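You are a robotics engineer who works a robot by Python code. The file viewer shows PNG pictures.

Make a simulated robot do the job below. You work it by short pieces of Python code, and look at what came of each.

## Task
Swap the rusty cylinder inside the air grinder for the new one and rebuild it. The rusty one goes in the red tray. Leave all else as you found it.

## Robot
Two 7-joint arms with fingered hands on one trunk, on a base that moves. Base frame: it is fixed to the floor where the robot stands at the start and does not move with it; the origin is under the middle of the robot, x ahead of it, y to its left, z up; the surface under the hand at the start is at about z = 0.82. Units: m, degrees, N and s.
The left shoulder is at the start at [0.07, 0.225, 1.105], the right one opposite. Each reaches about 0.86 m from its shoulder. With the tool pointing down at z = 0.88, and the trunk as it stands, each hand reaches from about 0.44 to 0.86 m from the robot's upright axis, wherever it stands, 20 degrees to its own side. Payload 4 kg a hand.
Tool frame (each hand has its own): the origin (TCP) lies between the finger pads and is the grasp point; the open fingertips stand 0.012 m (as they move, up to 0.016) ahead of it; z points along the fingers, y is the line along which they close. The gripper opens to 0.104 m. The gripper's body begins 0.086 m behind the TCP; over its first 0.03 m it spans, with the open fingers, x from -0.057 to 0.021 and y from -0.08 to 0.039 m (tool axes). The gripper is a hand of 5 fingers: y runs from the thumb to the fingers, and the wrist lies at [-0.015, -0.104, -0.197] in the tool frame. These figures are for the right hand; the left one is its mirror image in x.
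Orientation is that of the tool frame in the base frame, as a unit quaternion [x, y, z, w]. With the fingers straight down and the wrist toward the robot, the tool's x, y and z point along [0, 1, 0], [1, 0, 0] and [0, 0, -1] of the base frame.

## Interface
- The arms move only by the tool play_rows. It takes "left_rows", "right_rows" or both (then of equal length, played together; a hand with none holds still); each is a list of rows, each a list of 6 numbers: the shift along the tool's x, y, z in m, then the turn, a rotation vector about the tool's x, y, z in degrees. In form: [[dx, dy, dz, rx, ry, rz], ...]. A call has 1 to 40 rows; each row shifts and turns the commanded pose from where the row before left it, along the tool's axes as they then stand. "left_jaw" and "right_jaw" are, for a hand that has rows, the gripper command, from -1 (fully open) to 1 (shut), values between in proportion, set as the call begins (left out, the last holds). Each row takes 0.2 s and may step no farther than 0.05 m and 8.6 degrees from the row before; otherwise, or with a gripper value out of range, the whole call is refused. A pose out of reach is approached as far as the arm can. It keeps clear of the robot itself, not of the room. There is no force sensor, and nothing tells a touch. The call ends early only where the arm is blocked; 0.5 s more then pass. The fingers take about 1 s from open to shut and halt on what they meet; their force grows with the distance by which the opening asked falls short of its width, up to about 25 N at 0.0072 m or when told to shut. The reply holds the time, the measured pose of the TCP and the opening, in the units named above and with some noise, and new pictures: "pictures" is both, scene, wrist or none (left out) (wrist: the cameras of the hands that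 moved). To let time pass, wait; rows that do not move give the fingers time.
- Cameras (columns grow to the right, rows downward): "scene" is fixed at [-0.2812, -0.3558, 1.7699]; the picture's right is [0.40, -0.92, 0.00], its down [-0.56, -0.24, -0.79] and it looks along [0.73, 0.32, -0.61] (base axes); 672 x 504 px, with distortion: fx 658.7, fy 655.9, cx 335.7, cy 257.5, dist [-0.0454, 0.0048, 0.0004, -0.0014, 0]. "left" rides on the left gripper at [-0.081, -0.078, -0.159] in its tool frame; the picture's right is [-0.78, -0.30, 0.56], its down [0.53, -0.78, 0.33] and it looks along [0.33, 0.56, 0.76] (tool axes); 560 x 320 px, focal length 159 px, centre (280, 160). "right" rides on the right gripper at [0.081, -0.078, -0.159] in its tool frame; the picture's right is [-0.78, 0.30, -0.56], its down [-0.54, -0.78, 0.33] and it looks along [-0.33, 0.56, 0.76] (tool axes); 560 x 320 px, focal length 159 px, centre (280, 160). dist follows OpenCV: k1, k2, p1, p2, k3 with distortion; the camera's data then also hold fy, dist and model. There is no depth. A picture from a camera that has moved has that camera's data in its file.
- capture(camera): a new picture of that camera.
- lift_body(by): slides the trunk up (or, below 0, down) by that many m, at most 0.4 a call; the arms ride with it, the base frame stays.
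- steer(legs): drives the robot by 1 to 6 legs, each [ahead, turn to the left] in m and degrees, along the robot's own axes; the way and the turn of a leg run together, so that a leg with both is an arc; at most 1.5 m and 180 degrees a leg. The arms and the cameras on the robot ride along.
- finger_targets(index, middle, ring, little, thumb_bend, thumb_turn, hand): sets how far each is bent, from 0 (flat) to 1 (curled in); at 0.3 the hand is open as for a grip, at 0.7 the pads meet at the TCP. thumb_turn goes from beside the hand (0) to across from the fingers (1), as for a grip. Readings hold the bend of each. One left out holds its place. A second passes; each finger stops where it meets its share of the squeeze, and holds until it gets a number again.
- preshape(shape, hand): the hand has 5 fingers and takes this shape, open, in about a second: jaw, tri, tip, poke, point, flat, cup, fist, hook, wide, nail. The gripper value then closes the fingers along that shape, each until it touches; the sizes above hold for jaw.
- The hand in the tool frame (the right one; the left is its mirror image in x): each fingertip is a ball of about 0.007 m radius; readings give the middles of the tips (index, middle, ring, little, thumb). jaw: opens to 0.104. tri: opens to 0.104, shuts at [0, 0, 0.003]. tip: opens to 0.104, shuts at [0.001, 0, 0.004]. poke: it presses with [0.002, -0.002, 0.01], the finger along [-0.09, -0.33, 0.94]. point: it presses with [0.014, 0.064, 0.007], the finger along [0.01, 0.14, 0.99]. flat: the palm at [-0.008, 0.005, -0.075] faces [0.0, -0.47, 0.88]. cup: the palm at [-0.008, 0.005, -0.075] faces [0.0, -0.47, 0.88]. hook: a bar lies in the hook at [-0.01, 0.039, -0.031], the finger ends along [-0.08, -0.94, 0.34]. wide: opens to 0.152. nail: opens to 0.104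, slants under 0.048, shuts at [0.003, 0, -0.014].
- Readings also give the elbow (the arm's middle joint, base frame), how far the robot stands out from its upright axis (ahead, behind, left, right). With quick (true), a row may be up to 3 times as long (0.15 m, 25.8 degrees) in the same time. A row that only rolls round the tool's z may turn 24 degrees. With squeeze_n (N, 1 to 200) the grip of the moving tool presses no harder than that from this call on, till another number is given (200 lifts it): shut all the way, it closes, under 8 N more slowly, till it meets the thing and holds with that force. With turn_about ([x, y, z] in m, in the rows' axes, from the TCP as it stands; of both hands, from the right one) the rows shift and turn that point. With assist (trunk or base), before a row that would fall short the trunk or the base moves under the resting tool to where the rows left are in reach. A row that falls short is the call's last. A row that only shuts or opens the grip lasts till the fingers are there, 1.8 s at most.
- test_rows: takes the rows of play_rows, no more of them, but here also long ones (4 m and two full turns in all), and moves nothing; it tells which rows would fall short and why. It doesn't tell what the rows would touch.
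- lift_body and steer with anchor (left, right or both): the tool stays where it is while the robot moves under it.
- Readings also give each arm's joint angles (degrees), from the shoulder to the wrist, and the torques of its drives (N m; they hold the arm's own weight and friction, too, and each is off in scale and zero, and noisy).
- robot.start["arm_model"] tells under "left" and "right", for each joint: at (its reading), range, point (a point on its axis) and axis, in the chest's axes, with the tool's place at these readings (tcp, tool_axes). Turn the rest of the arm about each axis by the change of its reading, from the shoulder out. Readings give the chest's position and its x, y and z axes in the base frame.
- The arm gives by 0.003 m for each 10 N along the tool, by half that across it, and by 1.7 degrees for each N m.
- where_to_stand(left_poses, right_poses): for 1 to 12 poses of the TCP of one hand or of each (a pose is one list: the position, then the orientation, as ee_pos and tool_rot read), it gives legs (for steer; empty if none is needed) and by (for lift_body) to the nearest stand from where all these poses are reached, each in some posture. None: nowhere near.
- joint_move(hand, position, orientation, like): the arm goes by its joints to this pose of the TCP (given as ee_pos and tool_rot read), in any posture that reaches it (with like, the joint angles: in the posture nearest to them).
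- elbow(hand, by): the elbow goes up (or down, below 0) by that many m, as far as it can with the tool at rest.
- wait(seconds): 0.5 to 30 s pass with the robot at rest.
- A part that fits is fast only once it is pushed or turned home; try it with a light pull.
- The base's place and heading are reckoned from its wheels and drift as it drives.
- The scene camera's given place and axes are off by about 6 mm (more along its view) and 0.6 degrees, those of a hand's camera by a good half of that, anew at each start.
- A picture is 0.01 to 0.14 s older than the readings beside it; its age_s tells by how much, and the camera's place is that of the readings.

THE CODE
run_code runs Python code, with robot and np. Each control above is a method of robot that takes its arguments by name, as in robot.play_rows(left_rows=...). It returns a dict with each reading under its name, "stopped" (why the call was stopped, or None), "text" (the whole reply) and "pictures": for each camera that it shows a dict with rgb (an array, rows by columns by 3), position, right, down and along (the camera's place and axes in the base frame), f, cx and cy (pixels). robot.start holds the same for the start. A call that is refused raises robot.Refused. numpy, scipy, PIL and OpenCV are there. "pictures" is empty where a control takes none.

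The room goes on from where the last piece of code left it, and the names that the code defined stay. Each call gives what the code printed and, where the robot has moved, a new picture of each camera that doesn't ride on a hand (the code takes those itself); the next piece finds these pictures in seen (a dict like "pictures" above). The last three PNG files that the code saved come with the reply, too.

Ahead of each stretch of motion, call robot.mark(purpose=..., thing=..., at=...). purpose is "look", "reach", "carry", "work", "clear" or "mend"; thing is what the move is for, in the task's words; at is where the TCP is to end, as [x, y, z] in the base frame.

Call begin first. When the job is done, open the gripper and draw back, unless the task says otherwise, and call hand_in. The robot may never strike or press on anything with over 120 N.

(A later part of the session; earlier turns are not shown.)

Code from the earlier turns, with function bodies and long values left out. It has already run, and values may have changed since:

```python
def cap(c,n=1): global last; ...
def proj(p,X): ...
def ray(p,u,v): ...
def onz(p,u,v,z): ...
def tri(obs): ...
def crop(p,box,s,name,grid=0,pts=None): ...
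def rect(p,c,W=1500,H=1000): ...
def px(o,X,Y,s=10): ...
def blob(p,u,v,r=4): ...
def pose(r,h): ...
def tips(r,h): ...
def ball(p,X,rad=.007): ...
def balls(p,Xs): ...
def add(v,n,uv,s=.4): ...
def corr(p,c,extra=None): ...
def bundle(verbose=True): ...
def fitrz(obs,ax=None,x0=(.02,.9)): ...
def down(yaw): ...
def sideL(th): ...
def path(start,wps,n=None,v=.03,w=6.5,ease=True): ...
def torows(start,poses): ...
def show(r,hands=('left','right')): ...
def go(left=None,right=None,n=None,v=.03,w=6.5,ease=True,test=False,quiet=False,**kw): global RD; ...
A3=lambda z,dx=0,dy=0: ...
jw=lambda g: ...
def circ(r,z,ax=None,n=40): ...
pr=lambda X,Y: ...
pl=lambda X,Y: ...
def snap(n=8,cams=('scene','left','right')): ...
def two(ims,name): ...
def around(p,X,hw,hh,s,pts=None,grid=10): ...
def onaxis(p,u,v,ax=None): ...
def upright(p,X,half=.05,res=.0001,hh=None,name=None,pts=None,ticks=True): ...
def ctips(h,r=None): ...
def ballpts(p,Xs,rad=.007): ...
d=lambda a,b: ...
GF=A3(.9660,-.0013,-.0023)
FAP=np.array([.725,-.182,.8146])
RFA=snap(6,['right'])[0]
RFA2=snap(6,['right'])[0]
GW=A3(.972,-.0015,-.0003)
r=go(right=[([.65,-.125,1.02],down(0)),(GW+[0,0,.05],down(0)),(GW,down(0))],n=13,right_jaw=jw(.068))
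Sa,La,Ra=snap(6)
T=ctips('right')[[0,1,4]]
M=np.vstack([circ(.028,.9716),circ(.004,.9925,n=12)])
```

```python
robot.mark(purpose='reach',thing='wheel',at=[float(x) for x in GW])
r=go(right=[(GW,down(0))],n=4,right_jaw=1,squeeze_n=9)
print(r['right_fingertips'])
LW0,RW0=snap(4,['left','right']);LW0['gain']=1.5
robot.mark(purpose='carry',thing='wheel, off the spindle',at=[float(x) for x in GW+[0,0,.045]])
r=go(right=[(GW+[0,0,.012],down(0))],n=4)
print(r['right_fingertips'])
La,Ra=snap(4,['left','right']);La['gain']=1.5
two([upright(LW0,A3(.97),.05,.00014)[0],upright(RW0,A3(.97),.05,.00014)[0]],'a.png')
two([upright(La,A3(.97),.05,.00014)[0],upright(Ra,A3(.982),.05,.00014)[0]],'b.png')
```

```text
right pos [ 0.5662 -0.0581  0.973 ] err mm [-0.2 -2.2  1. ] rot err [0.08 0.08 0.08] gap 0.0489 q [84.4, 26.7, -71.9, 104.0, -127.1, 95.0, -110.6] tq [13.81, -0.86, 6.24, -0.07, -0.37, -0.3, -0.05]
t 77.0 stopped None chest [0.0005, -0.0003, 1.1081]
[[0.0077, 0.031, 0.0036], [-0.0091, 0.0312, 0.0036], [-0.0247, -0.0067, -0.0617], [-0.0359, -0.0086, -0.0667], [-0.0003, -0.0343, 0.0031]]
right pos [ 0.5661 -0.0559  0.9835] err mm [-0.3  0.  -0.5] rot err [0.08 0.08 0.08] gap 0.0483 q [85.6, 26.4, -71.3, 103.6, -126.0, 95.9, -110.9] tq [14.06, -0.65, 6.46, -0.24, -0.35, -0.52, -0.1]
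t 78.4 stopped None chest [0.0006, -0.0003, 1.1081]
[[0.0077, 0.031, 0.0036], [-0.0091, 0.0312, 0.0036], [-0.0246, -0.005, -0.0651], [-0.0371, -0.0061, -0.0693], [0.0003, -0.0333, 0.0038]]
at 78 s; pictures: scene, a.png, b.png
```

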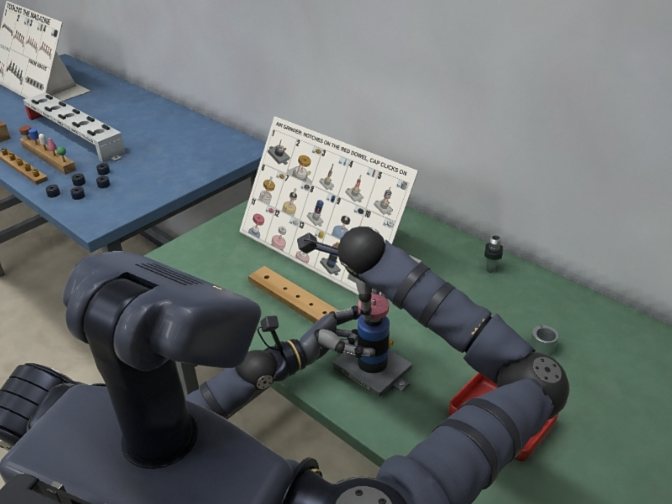

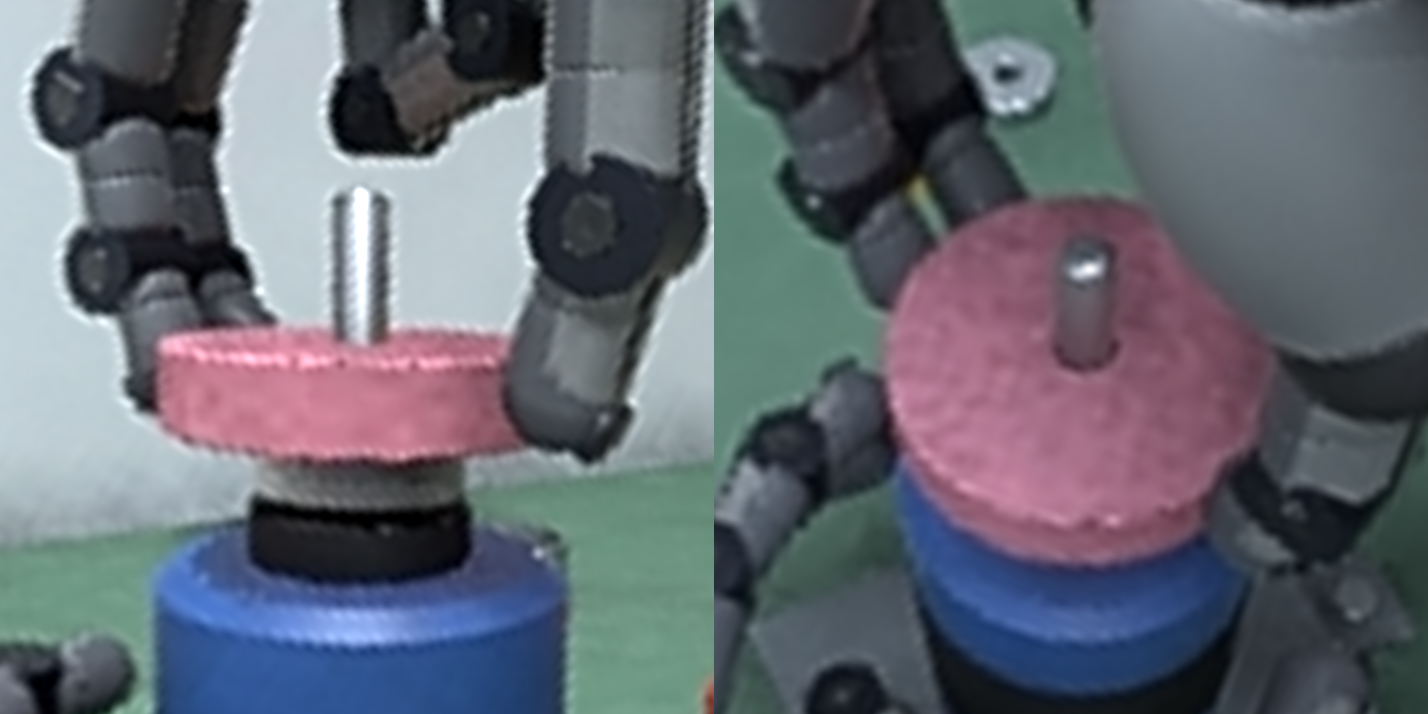

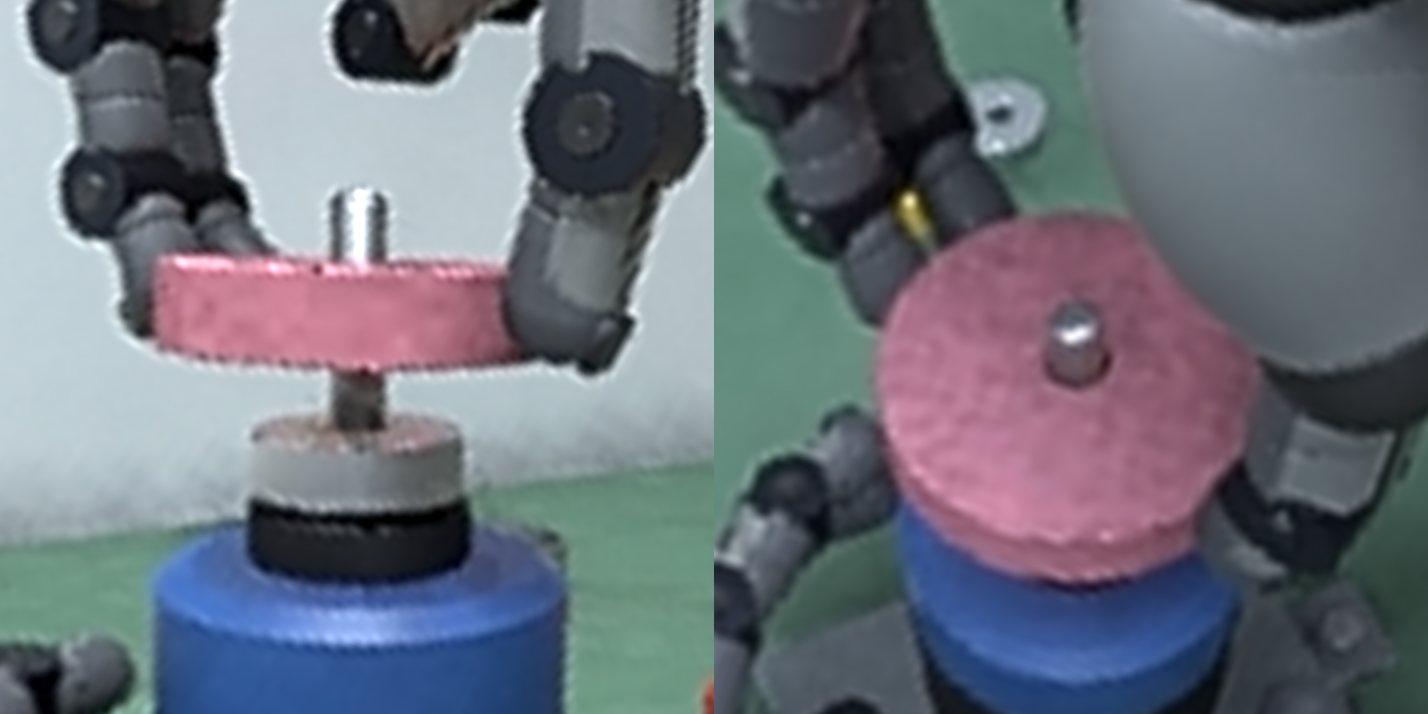

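```python
WP=np.array([.735,-.247,.8327])
robot.mark(purpose='carry',thing='wheel, to the bench',at=[float(x) for x in WP])
r=go(right=[(GW+[0,0,.042],down(0))],n=4,quiet=True)
LW1,RW1=snap(3,['left','right']);LW1['gain']=1.5
r=go(right=[(GW+[.04,-.045,.048],down(0)),([.71,-.22,.94],down(0)),(WP+[0,0,.025],down(0)),(WP+[0,0,.006],down(0)),(WP,down(0))],n=18)
Sb,Rb=snap(5,['scene','right'])
two([upright(LW1,A3(1.0),.05,.00014)[0],upright(RW1,A3(1.012),.05,.00014)[0]],'a.png')
two([upright(Sb,WP,.05,.00014)[0],upright(Rb,WP-[-.0015,0,.002],.05,.00014)[0]],'b.png')
```

```text
right pos [ 0.7363 -0.2477  0.8337] err mm [ 1.3 -0.7  1. ] rot err [0.08 0.08 0.08] gap 0.0484 q [73.6, 33.0, -72.1, 62.8, -125.0, 59.0, -147.5] tq [15.76, 0.12, 5.37, 1.57, -0.21, -0.83, -0.03]
t 83.5 stopped None chest [0.0012, 0.0002, 1.1042]
at 84 s; pictures: scene, a.png, b.png
```

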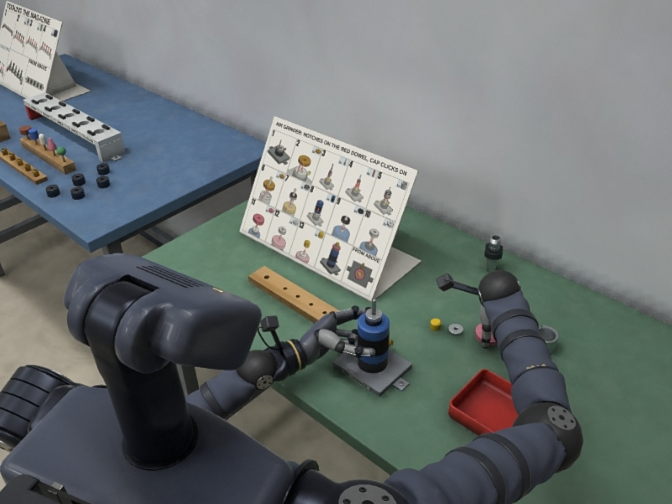

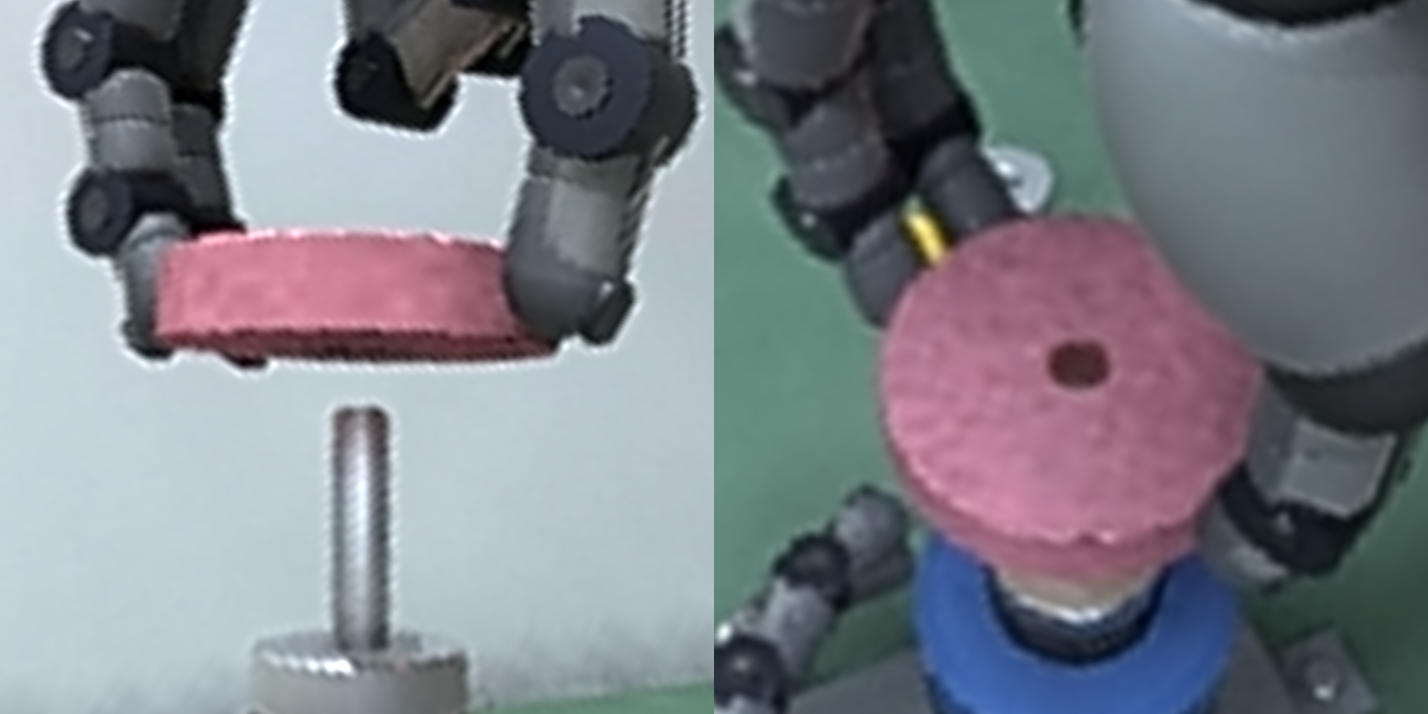

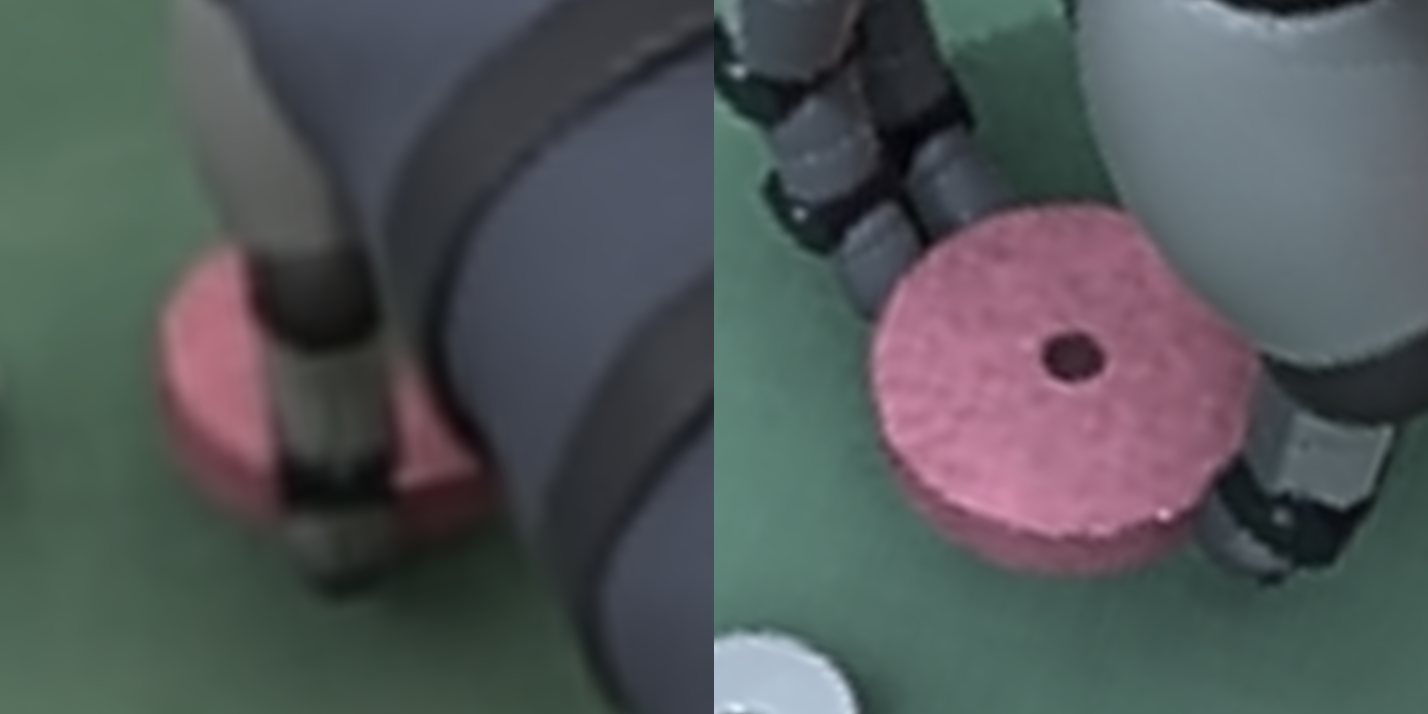

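```python
robot.mark(purpose='clear',thing='wheel',at=[float(x) for x in WP+[0,0,.04]])
r=go(right=[(WP-[0,0,.0005],down(0))],n=2,right_jaw=jw(.068),quiet=True)
RWP=snap(5,['right'])[0]
r=go(right=[(WP+[0,0,.035],down(0))],n=3,quiet=True)
GB=A3(.9617,-.0015,-.0003)
robot.mark(purpose='reach',thing='lower flange',at=[float(x) for x in GB])
r=go(right=[([.69,-.19,.97],down(0)),(GB+[.03,-.035,.058],down(0)),(GB+[0,0,.05],down(0)),(GB,down(0))],n=15,right_jaw=jw(.038))
print(r['right_fingertips'])
Sa,La,Ra=snap(6);La['gain']=1.5
T=ctips('right')[[0,1,4]]
M=np.vstack([circ(.015,.9596),circ(.004,.9925,n=12)])
two([upright(La,A3(.965),.04,.00011,pts=np.vstack([M,ballpts(La,T)]))[0],upright(Ra,A3(.96),.04,.00011,pts=np.vstack([M,ballpts(Ra,T)]))[0]],'a.png')
```

```text
right pos [ 0.5663 -0.0566  0.9603] err mm [-0.1 -0.7 -1.4] rot err [0.08 0.08 0.08] gap 0.0387 q [83.9, 26.9, -72.8, 104.3, -127.7, 94.2, -110.0] tq [13.76, -0.62, 6.3, 0.0, -0.3, -0.14, -0.03]
t 89.7 stopped None chest [-0.0009, -0.0007, 1.1056]
[[0.0086, 0.0257, 0.0042], [-0.0094, 0.0259, 0.0039], [-0.0254, -0.0066, -0.0545], [-0.0361, -0.0082, -0.0611], [0.0004, -0.0278, 0.0029]]
at 90 s; pictures: scene, a.png
```

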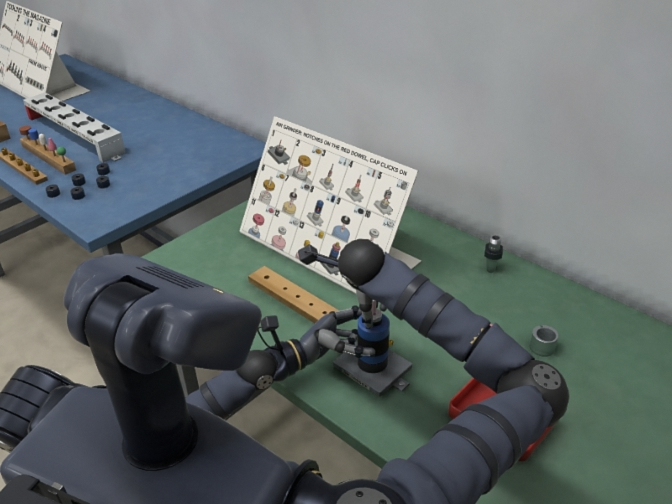

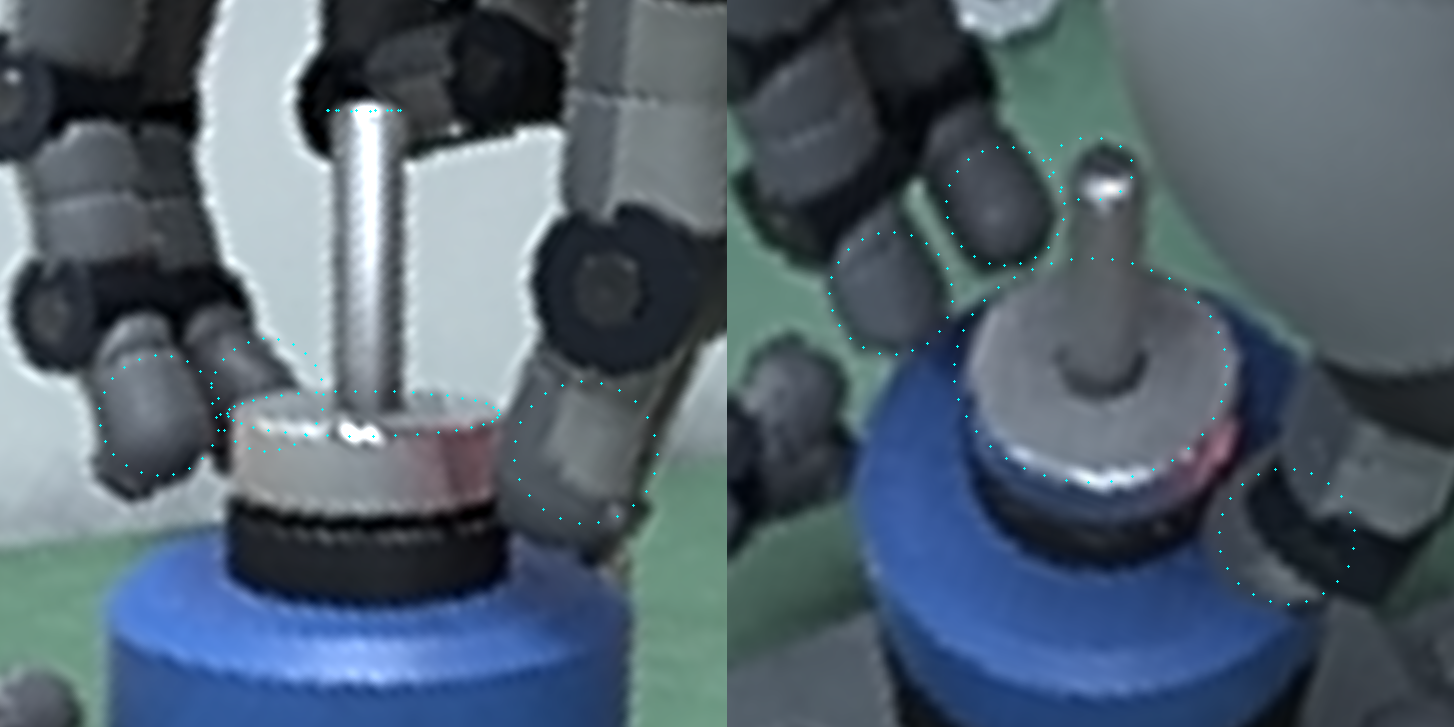

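```python
r=go(right=[(GB,down(0))],n=4,right_jaw=1,squeeze_n=8)
print(r['right_fingertips'])
LB0,RB0=snap(3,['left','right']);LB0['gain']=1.5
robot.mark(purpose='carry',thing='lower flange, off the spindle',at=[float(x) for x in GB+[0,0,.053]])
r=go(right=[(GB+[0,0,.010],down(0))],n=4)
print(r['right_fingertips'])
La,Ra=snap(4,['left','right']);La['gain']=1.5
two([upright(LB0,A3(.965),.04,.00011)[0],upright(RB0,A3(.96),.04,.00011)[0]],'a.png')
two([upright(La,A3(.965),.04,.00011)[0],upright(Ra,A3(.97),.04,.00011)[0]],'b.png')
```

```text
right pos [ 0.5662 -0.0564  0.962 ] err mm [-0.2 -0.5  0.3] rot err [0.08 0.08 0.08] gap 0.0247 q [83.9, 26.9, -72.8, 104.3, -127.7, 94.3, -110.0] tq [13.47, -0.75, 6.03, -0.13, -0.41, -0.31, -0.06]
t 91.5 stopped None chest [-0.0009, -0.0006, 1.1056]
[[0.009, 0.018, 0.004], [-0.008, 0.0178, 0.0036], [-0.0252, -0.0076, -0.0626], [-0.0361, -0.0069, -0.068], [0.0003, -0.0203, 0.002]]
right pos [ 0.5669 -0.0556  0.9731] err mm [0.5 0.3 1.4] rot err [0.08 0.08 0.16] gap 0.0228 q [85.1, 26.5, -72.1, 103.7, -126.5, 95.0, -110.5] tq [14.02, -0.41, 6.07, -0.07, -0.41, -0.24, -0.05]
t 92.7 stopped None chest [-0.001, -0.0006, 1.1056]
[[0.0081, 0.0168, 0.0038], [-0.008, 0.0178, 0.0036], [-0.0247, -0.0053, -0.0653], [-0.0369, -0.0053, -0.0709], [-0.0001, -0.0206, 0.0029]]
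at 93 s; pictures: scene, a.png, b.png
```

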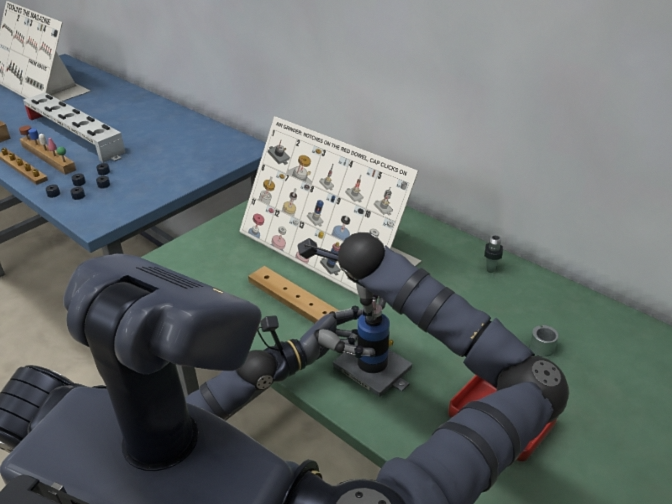

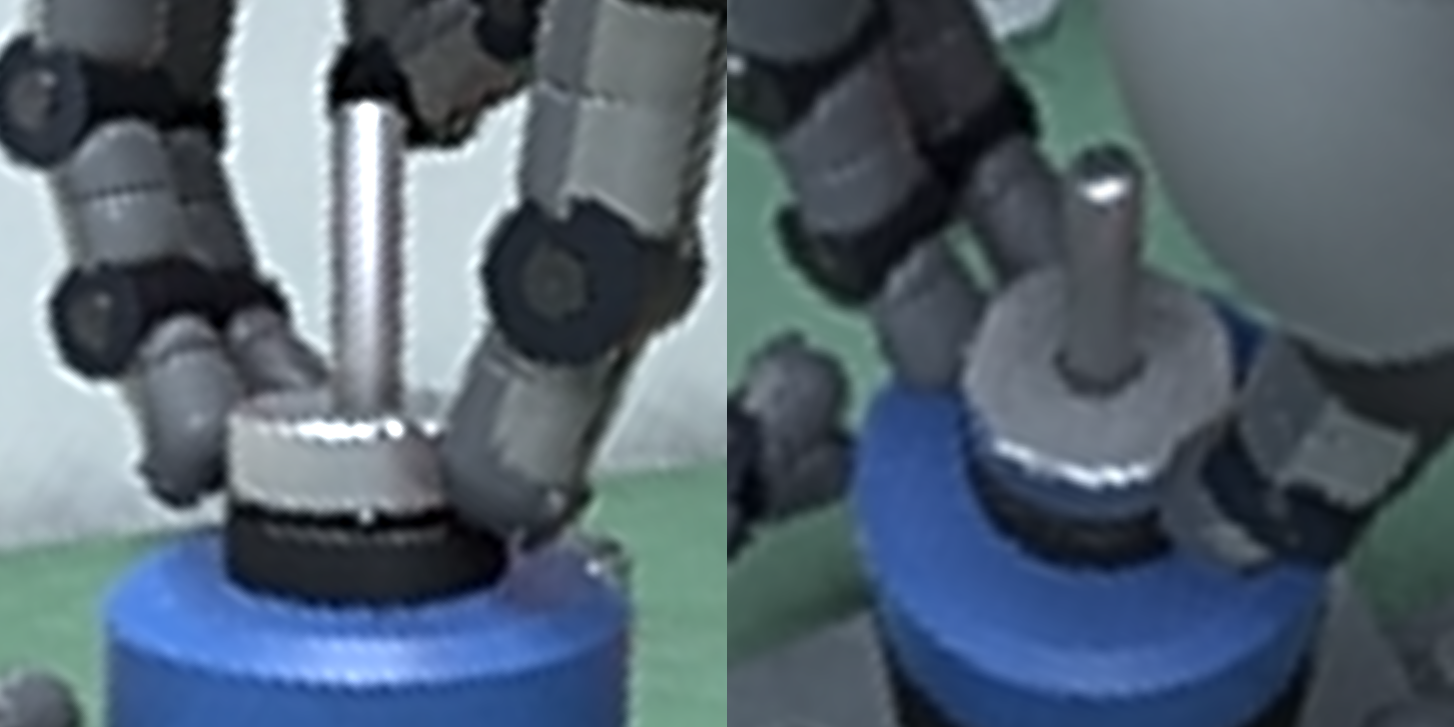

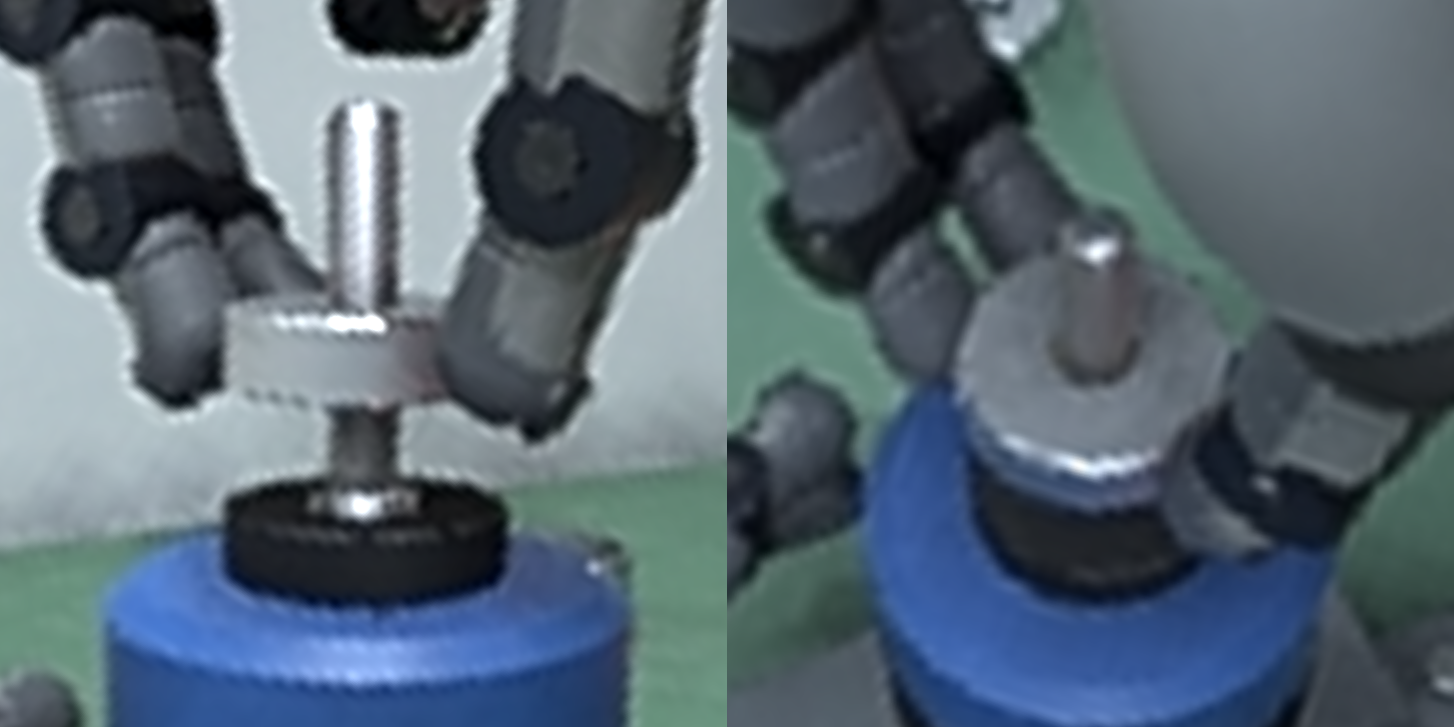

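```python
FBP=np.array([.725,-.088,.8312])
robot.mark(purpose='carry',thing='lower flange, to the bench',at=[float(x) for x in FBP])
r=go(right=[(GB+[0,0,.052],down(0))],n=5,quiet=True)
LB1,RB1=snap(4,['left','right']);LB1['gain']=1.5
two([upright(LB1,A3(.98),.04,.00011)[0],upright(RB1,A3(.975),.04,.00011)[0]],'a.png')
print(r['right_finger_gap'])
if r['right_finger_gap']>.019:
    r=go(right=[(GB+[.05,-.012,.055],down(0)),([.71,-.085,.94],down(0)),(FBP+[0,0,.025],down(0)),(FBP+[0,0,.006],down(0)),(FBP,down(0))],n=16)
    Sb,Rb=snap(5,['scene','right'])
    two([upright(Sb,FBP,.05,.00014)[0],upright(Rb,FBP-[-.0015,0,.002],.05,.00014)[0]],'b.png')
```

```text
0.0228
right pos [ 0.725  -0.0881  0.833 ] err mm [ 0.  -0.1  1.8] rot err [0.08 0.08 0.16] gap 0.0228 q [76.1, 17.1, -77.5, 62.2, -132.8, 65.1, -130.6] tq [15.73, -1.42, 4.95, 0.97, -0.3, -0.71, -0.01]
t 97.7 stopped None chest [-0.0008, -0.0007, 1.1056]
at 98 s; pictures: scene, a.png, b.png
```

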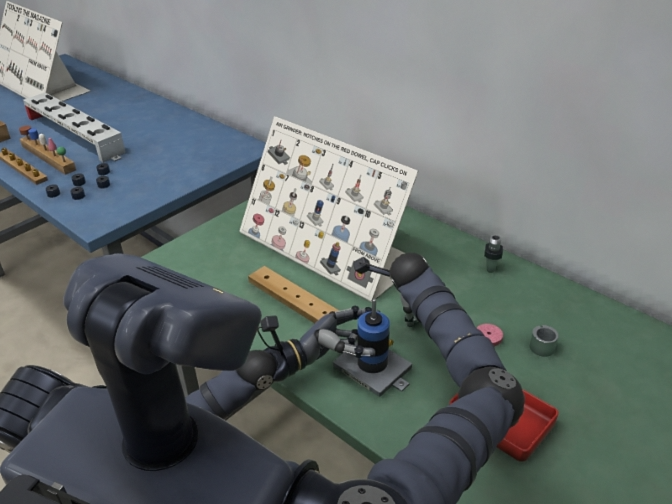

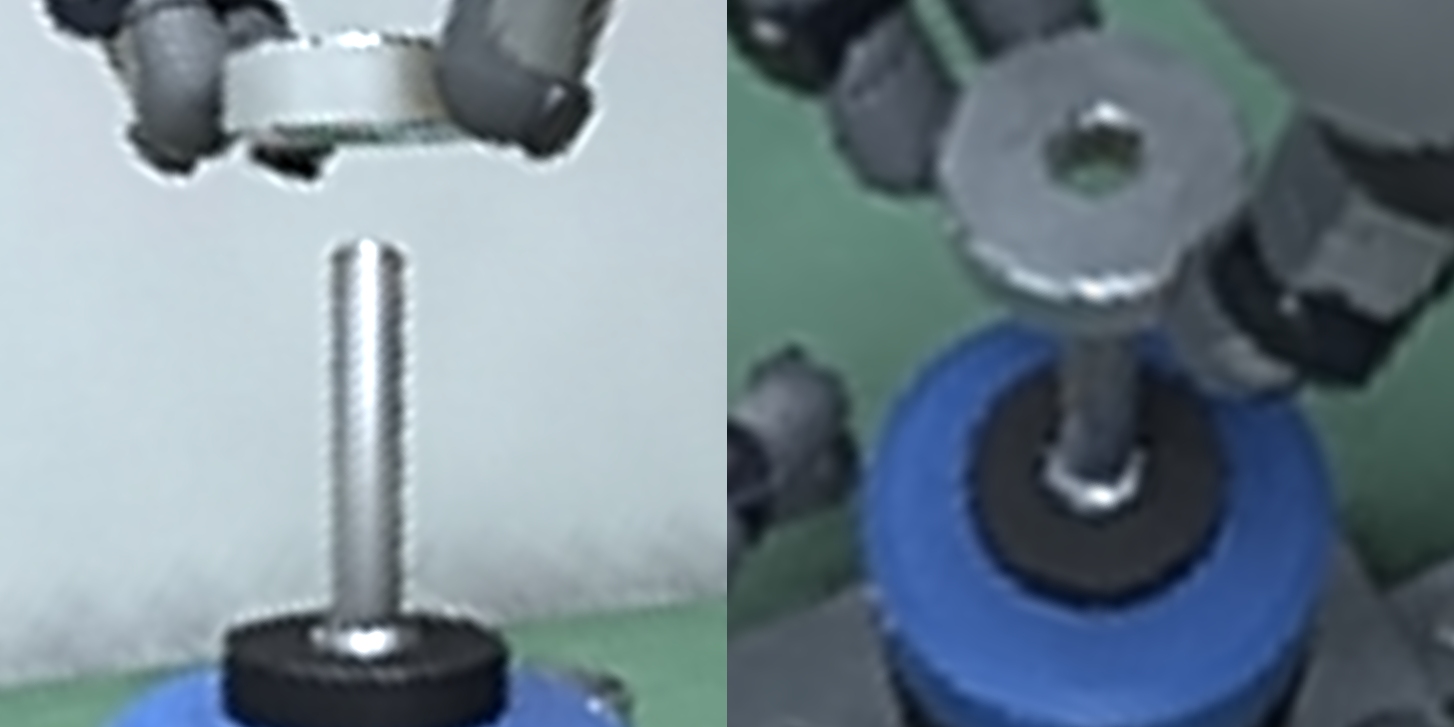

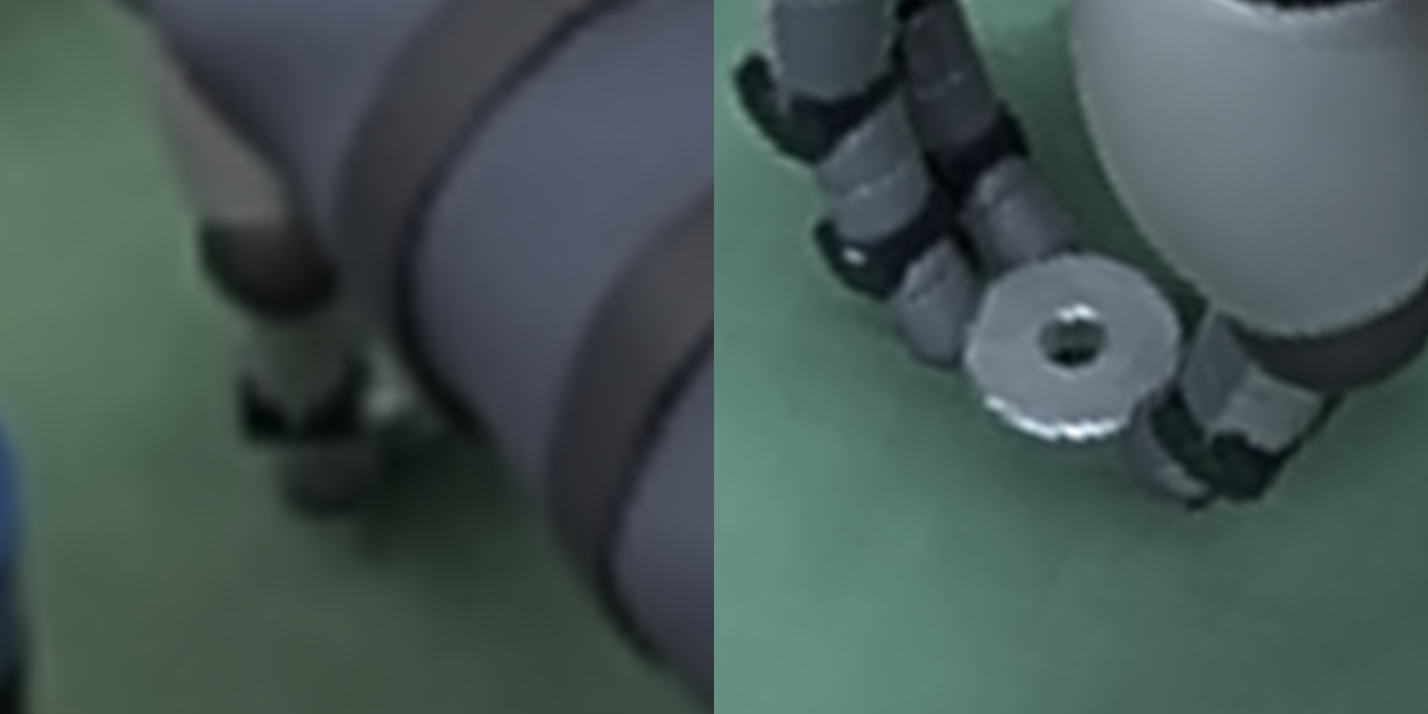

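```python
robot.mark(purpose='clear',thing='lower flange',at=[float(x) for x in FBP+[0,0,.04]])
FBP=FBP-[0,0,.001]
r=go(right=[(FBP,down(0))],n=1)
r=go(right=[(FBP,down(0))],n=2,right_jaw=jw(.038))
RFB=snap(5,['right'])[0]
GS=A3(.9555,-.0015,-.0003)
robot.mark(purpose='reach',thing='black ring on the housing',at=[float(x) for x in GS])
r=go(right=[(FBP+[0,0,.04],down(0)),([.70,-.085,.96],down(0)),(GS+[.04,-.01,.064],down(0)),(GS+[0,0,.056],down(0)),(GS+[0,0,.006],down(0))],n=16,right_jaw=jw(.034))
print(r['right_fingertips'])
Sa,La,Ra=snap(8);La['gain']=1.6
T=ctips('right')[[0,1,4]]
M=np.vstack([circ(.0155,.9510),circ(.0155,.9430),circ(.024,.9430),circ(.004,.9925,n=12)])
two([upright(La,A3(.955),.04,.00011,pts=np.vstack([M,ballpts(La,T)]))[0],upright(Ra,A3(.95),.04,.00011,pts=np.vstack([M,ballpts(Ra,T)]))[0]],'a.png')
two([upright(RFB,FBP,.04,.00014)[0],upright(Ra,FBP-[0,.08,0],.13,.0004)[0]],'b.png')
```

```text
right pos [ 0.7245 -0.088   0.8322] err mm [-0.5  0.   2. ] rot err [0.   0.   0.16] gap 0.0228 q [76.0, 17.2, -77.6, 62.4, -133.0, 64.9, -130.4] tq [15.28, -0.58, 4.78, 1.26, -0.21, -0.33, -0.05]
t 98.2 stopped None chest [-0.001, -0.0006, 1.1057]
right pos [ 0.7242 -0.0884  0.832 ] err mm [-0.8 -0.4  1.8] rot err [0.08 0.08 0.08] gap 0.0354 q [75.9, 17.2, -77.6, 62.4, -132.9, 65.0, -130.4] tq [15.65, -1.19, 4.85, 0.91, -0.25, -0.59, -0.05]
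t 99.9 stopped None chest [-0.0011, -0.0006, 1.1056]
right pos [ 0.5645 -0.0563  0.9622] err mm [-1.9 -0.4  0.7] rot err [0.08 0.08 0.08] gap 0.034 q [83.4, 27.0, -72.7, 104.8, -128.1, 94.3, -109.8] tq [13.29, -0.61, 5.94, -0.05, -0.4, -0.36, -0.13]
t 103.9 stopped None chest [-0.0001, 0.0007, 1.1065]
[[0.0086, 0.0242, 0.0043], [-0.0094, 0.0242, 0.004], [-0.0254, -0.0071, -0.0548], [-0.0369, -0.0073, -0.0621], [-0.0001, -0.0248, 0.0032]]
at 104 s; pictures: scene, a.png, b.png
```

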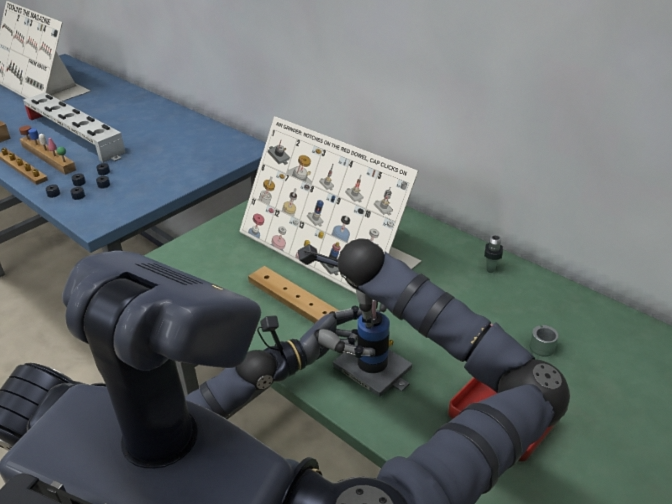

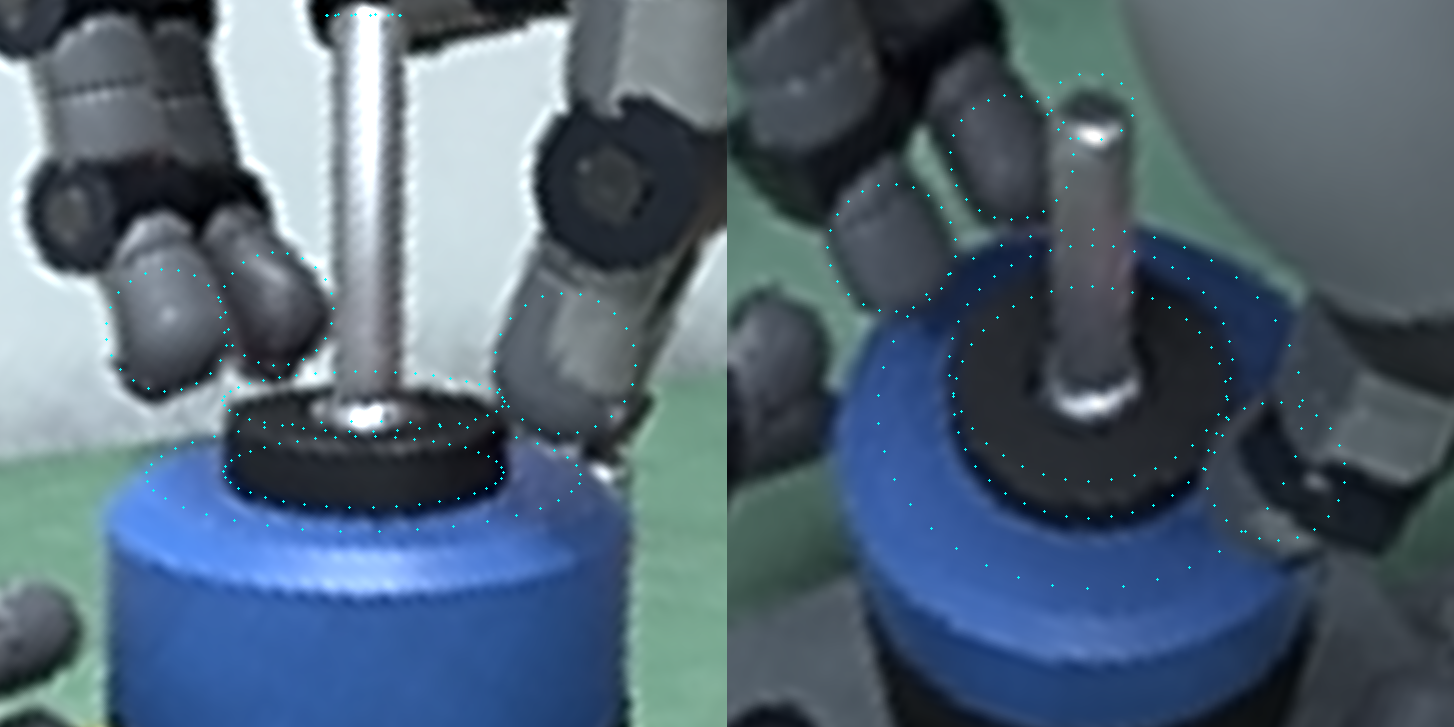

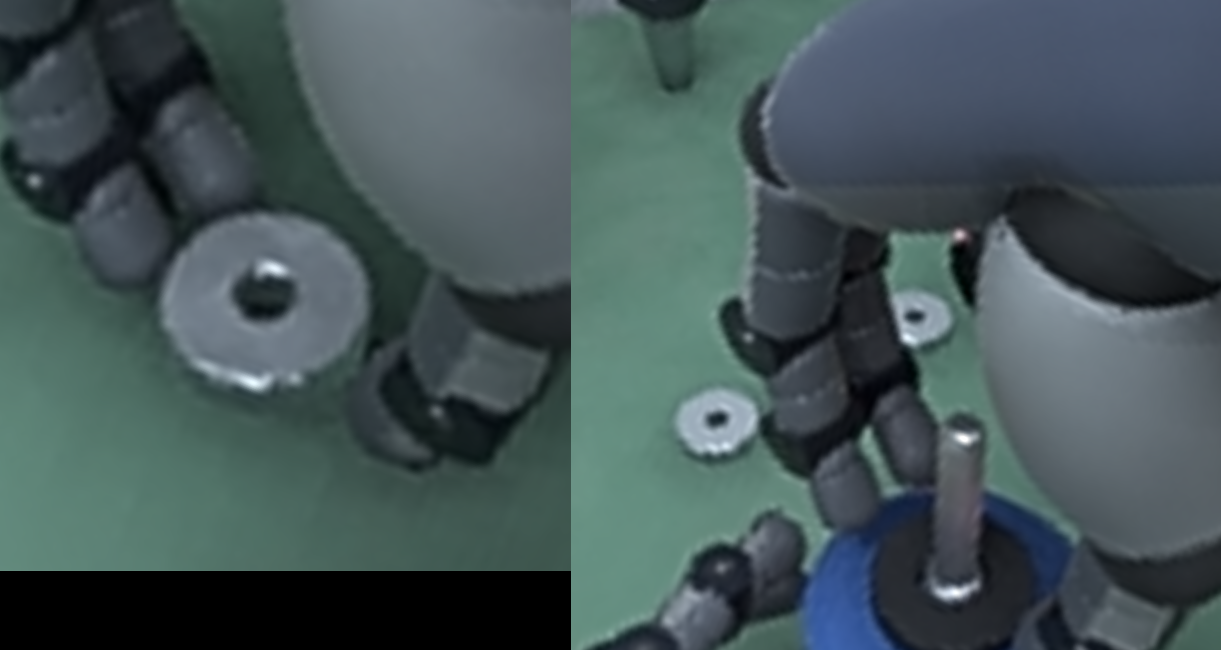

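```python
GS=A3(.9532,-.0012,-.0003)
r=go(right=[(GS,down(0))],n=3)
r=go(right=[(GS,down(0))],n=4,right_jaw=1,squeeze_n=10)
print(r['right_fingertips'])
La,Ra=snap(4,['left','right']);La['gain']=1.6
two([upright(La,A3(.955),.04,.00011)[0],upright(Ra,A3(.95),.04,.00011)[0]],'a.png')
robot.mark(purpose='carry',thing='black ring, off the spindle',at=[float(x) for x in GS+[0,0,.06]])
r=go(right=[(GS+[0,0,.006],down(0))],n=3)
print(r['right_fingertips'])
La,Ra=snap(4,['left','right']);La['gain']=1.6
two([upright(La,A3(.955),.04,.00011)[0],upright(Ra,A3(.956),.04,.00011)[0]],'b.png')
```

```text
right pos [ 0.5676 -0.0566  0.9541] err mm [ 0.9 -0.7  0.9] rot err [0.08 0.08 0.08] gap 0.034 q [82.8, 27.1, -73.3, 104.7, -128.8, 93.5, -109.6] tq [12.59, -0.93, 5.58, 0.36, -0.29, -0.25, -0.01]
t 104.7 stopped None chest [-0.0003, 0.0008, 1.1066]
right pos [ 0.5662 -0.0556  0.9548] err mm [-0.5  0.3  1.6] rot err [0.   0.16 0.08] gap 0.0268 q [82.8, 27.1, -73.2, 104.6, -128.6, 93.6, -109.7] tq [12.58, -1.0, 5.38, -0.05, -0.34, -0.45, -0.04]
t 106.2 stopped None chest [-0.0006, 0.0007, 1.1065]
[[0.0097, 0.019, 0.0032], [-0.0087, 0.0177, 0.0027], [-0.0247, -0.0066, -0.0597], [-0.0366, -0.0079, -0.0649], [-0.0002, -0.0205, 0.0027]]
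right pos [ 0.5679 -0.0559  0.9611] err mm [1.2 0.  1.9] rot err [0.08 0.08 0.08] gap 0.0242 q [83.4, 27.1, -72.9, 104.5, -128.2, 94.0, -109.9] tq [13.81, -1.3, 6.16, -0.13, -0.38, -0.34, -0.09]
t 107.2 stopped None chest [-0.0003, 0.0007, 1.1065]
[[0.0092, 0.0186, 0.0041], [-0.0074, 0.0186, 0.0039], [-0.0257, -0.0043, -0.0647], [-0.0379, -0.0052, -0.0697], [-0.0002, -0.0205, 0.0027]]
at 107 s; pictures: scene, a.png, b.png
```

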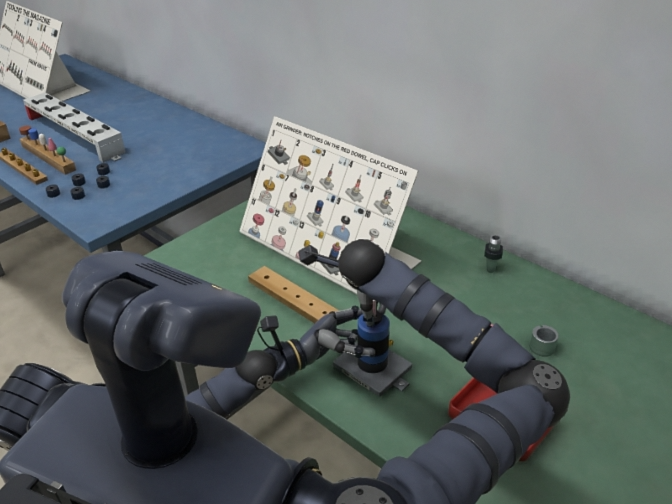

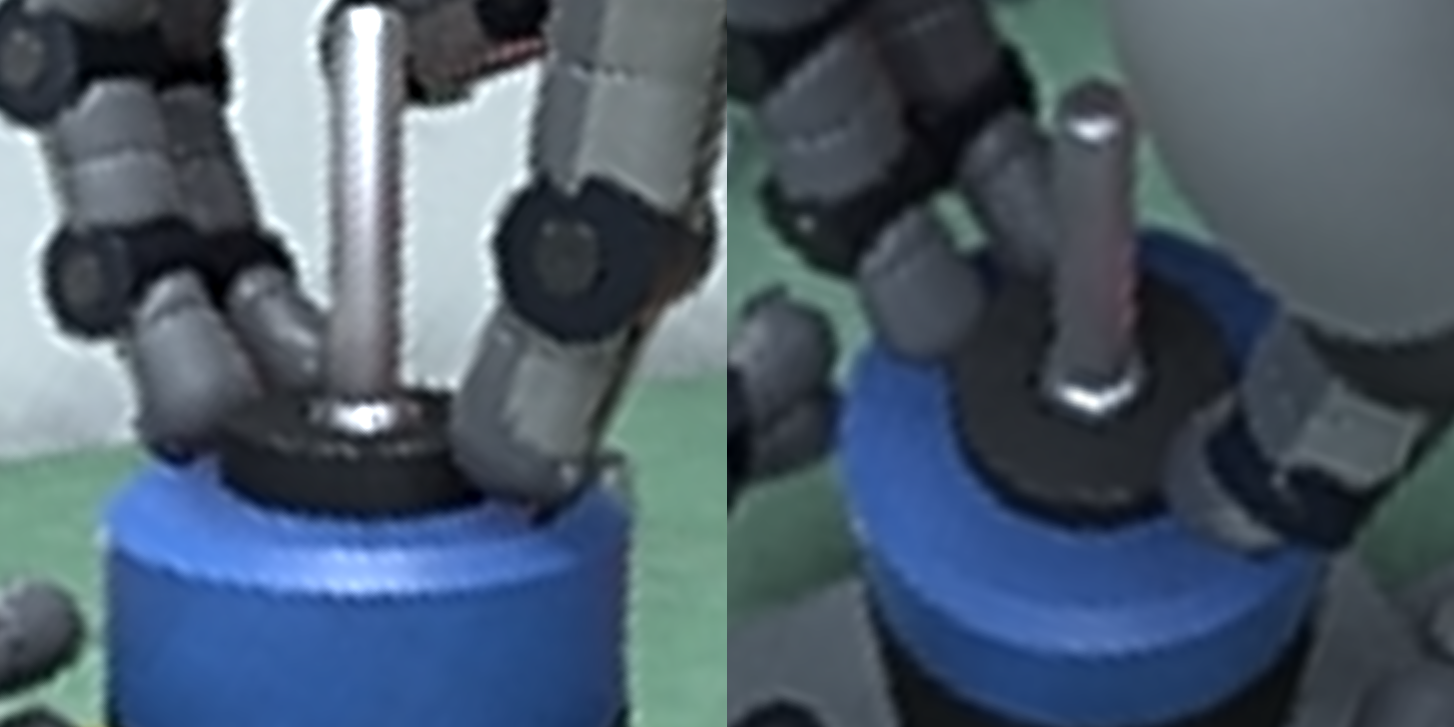

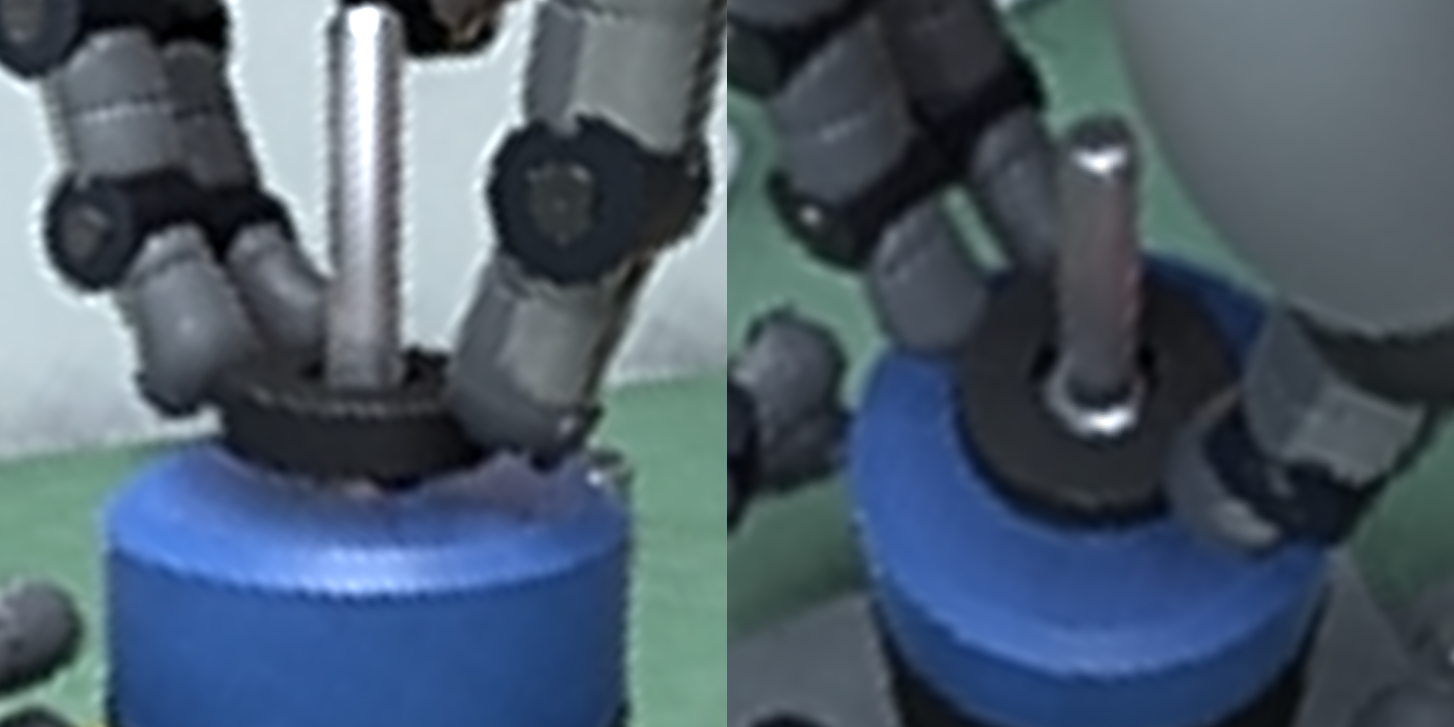

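```python
r=go(right=[(GS+[0,0,.064],down(0))],n=6,squeeze_n=8)
print(r['right_fingertips'])
LS1,RS1=snap(5,['left','right']);LS1['gain']=1.8
two([upright(LS1,A3(.978),.035,.00011,.05)[0],upright(RS1,A3(.98),.04,.00011,.05)[0]],'a.png')
```

```text
right pos [ 0.5663 -0.0574  1.0175] err mm [-0.4 -1.5  0.3] rot err [0.08 0.08 0.08] gap 0.0126 q [89.2, 25.8, -69.8, 102.0, -122.7, 97.9, -112.2] tq [13.7, -1.19, 6.05, -0.94, -0.29, -0.23, -0.15]
t 108.9 stopped None chest [-0.0003, 0.0007, 1.1065]
[[0.0095, 0.0139, 0.0041], [-0.0091, 0.0121, 0.0025], [-0.0249, -0.0084, -0.055], [-0.0355, -0.0082, -0.0617], [0.0003, -0.0129, 0.0032]]
at 109 s; pictures: scene, a.png
```

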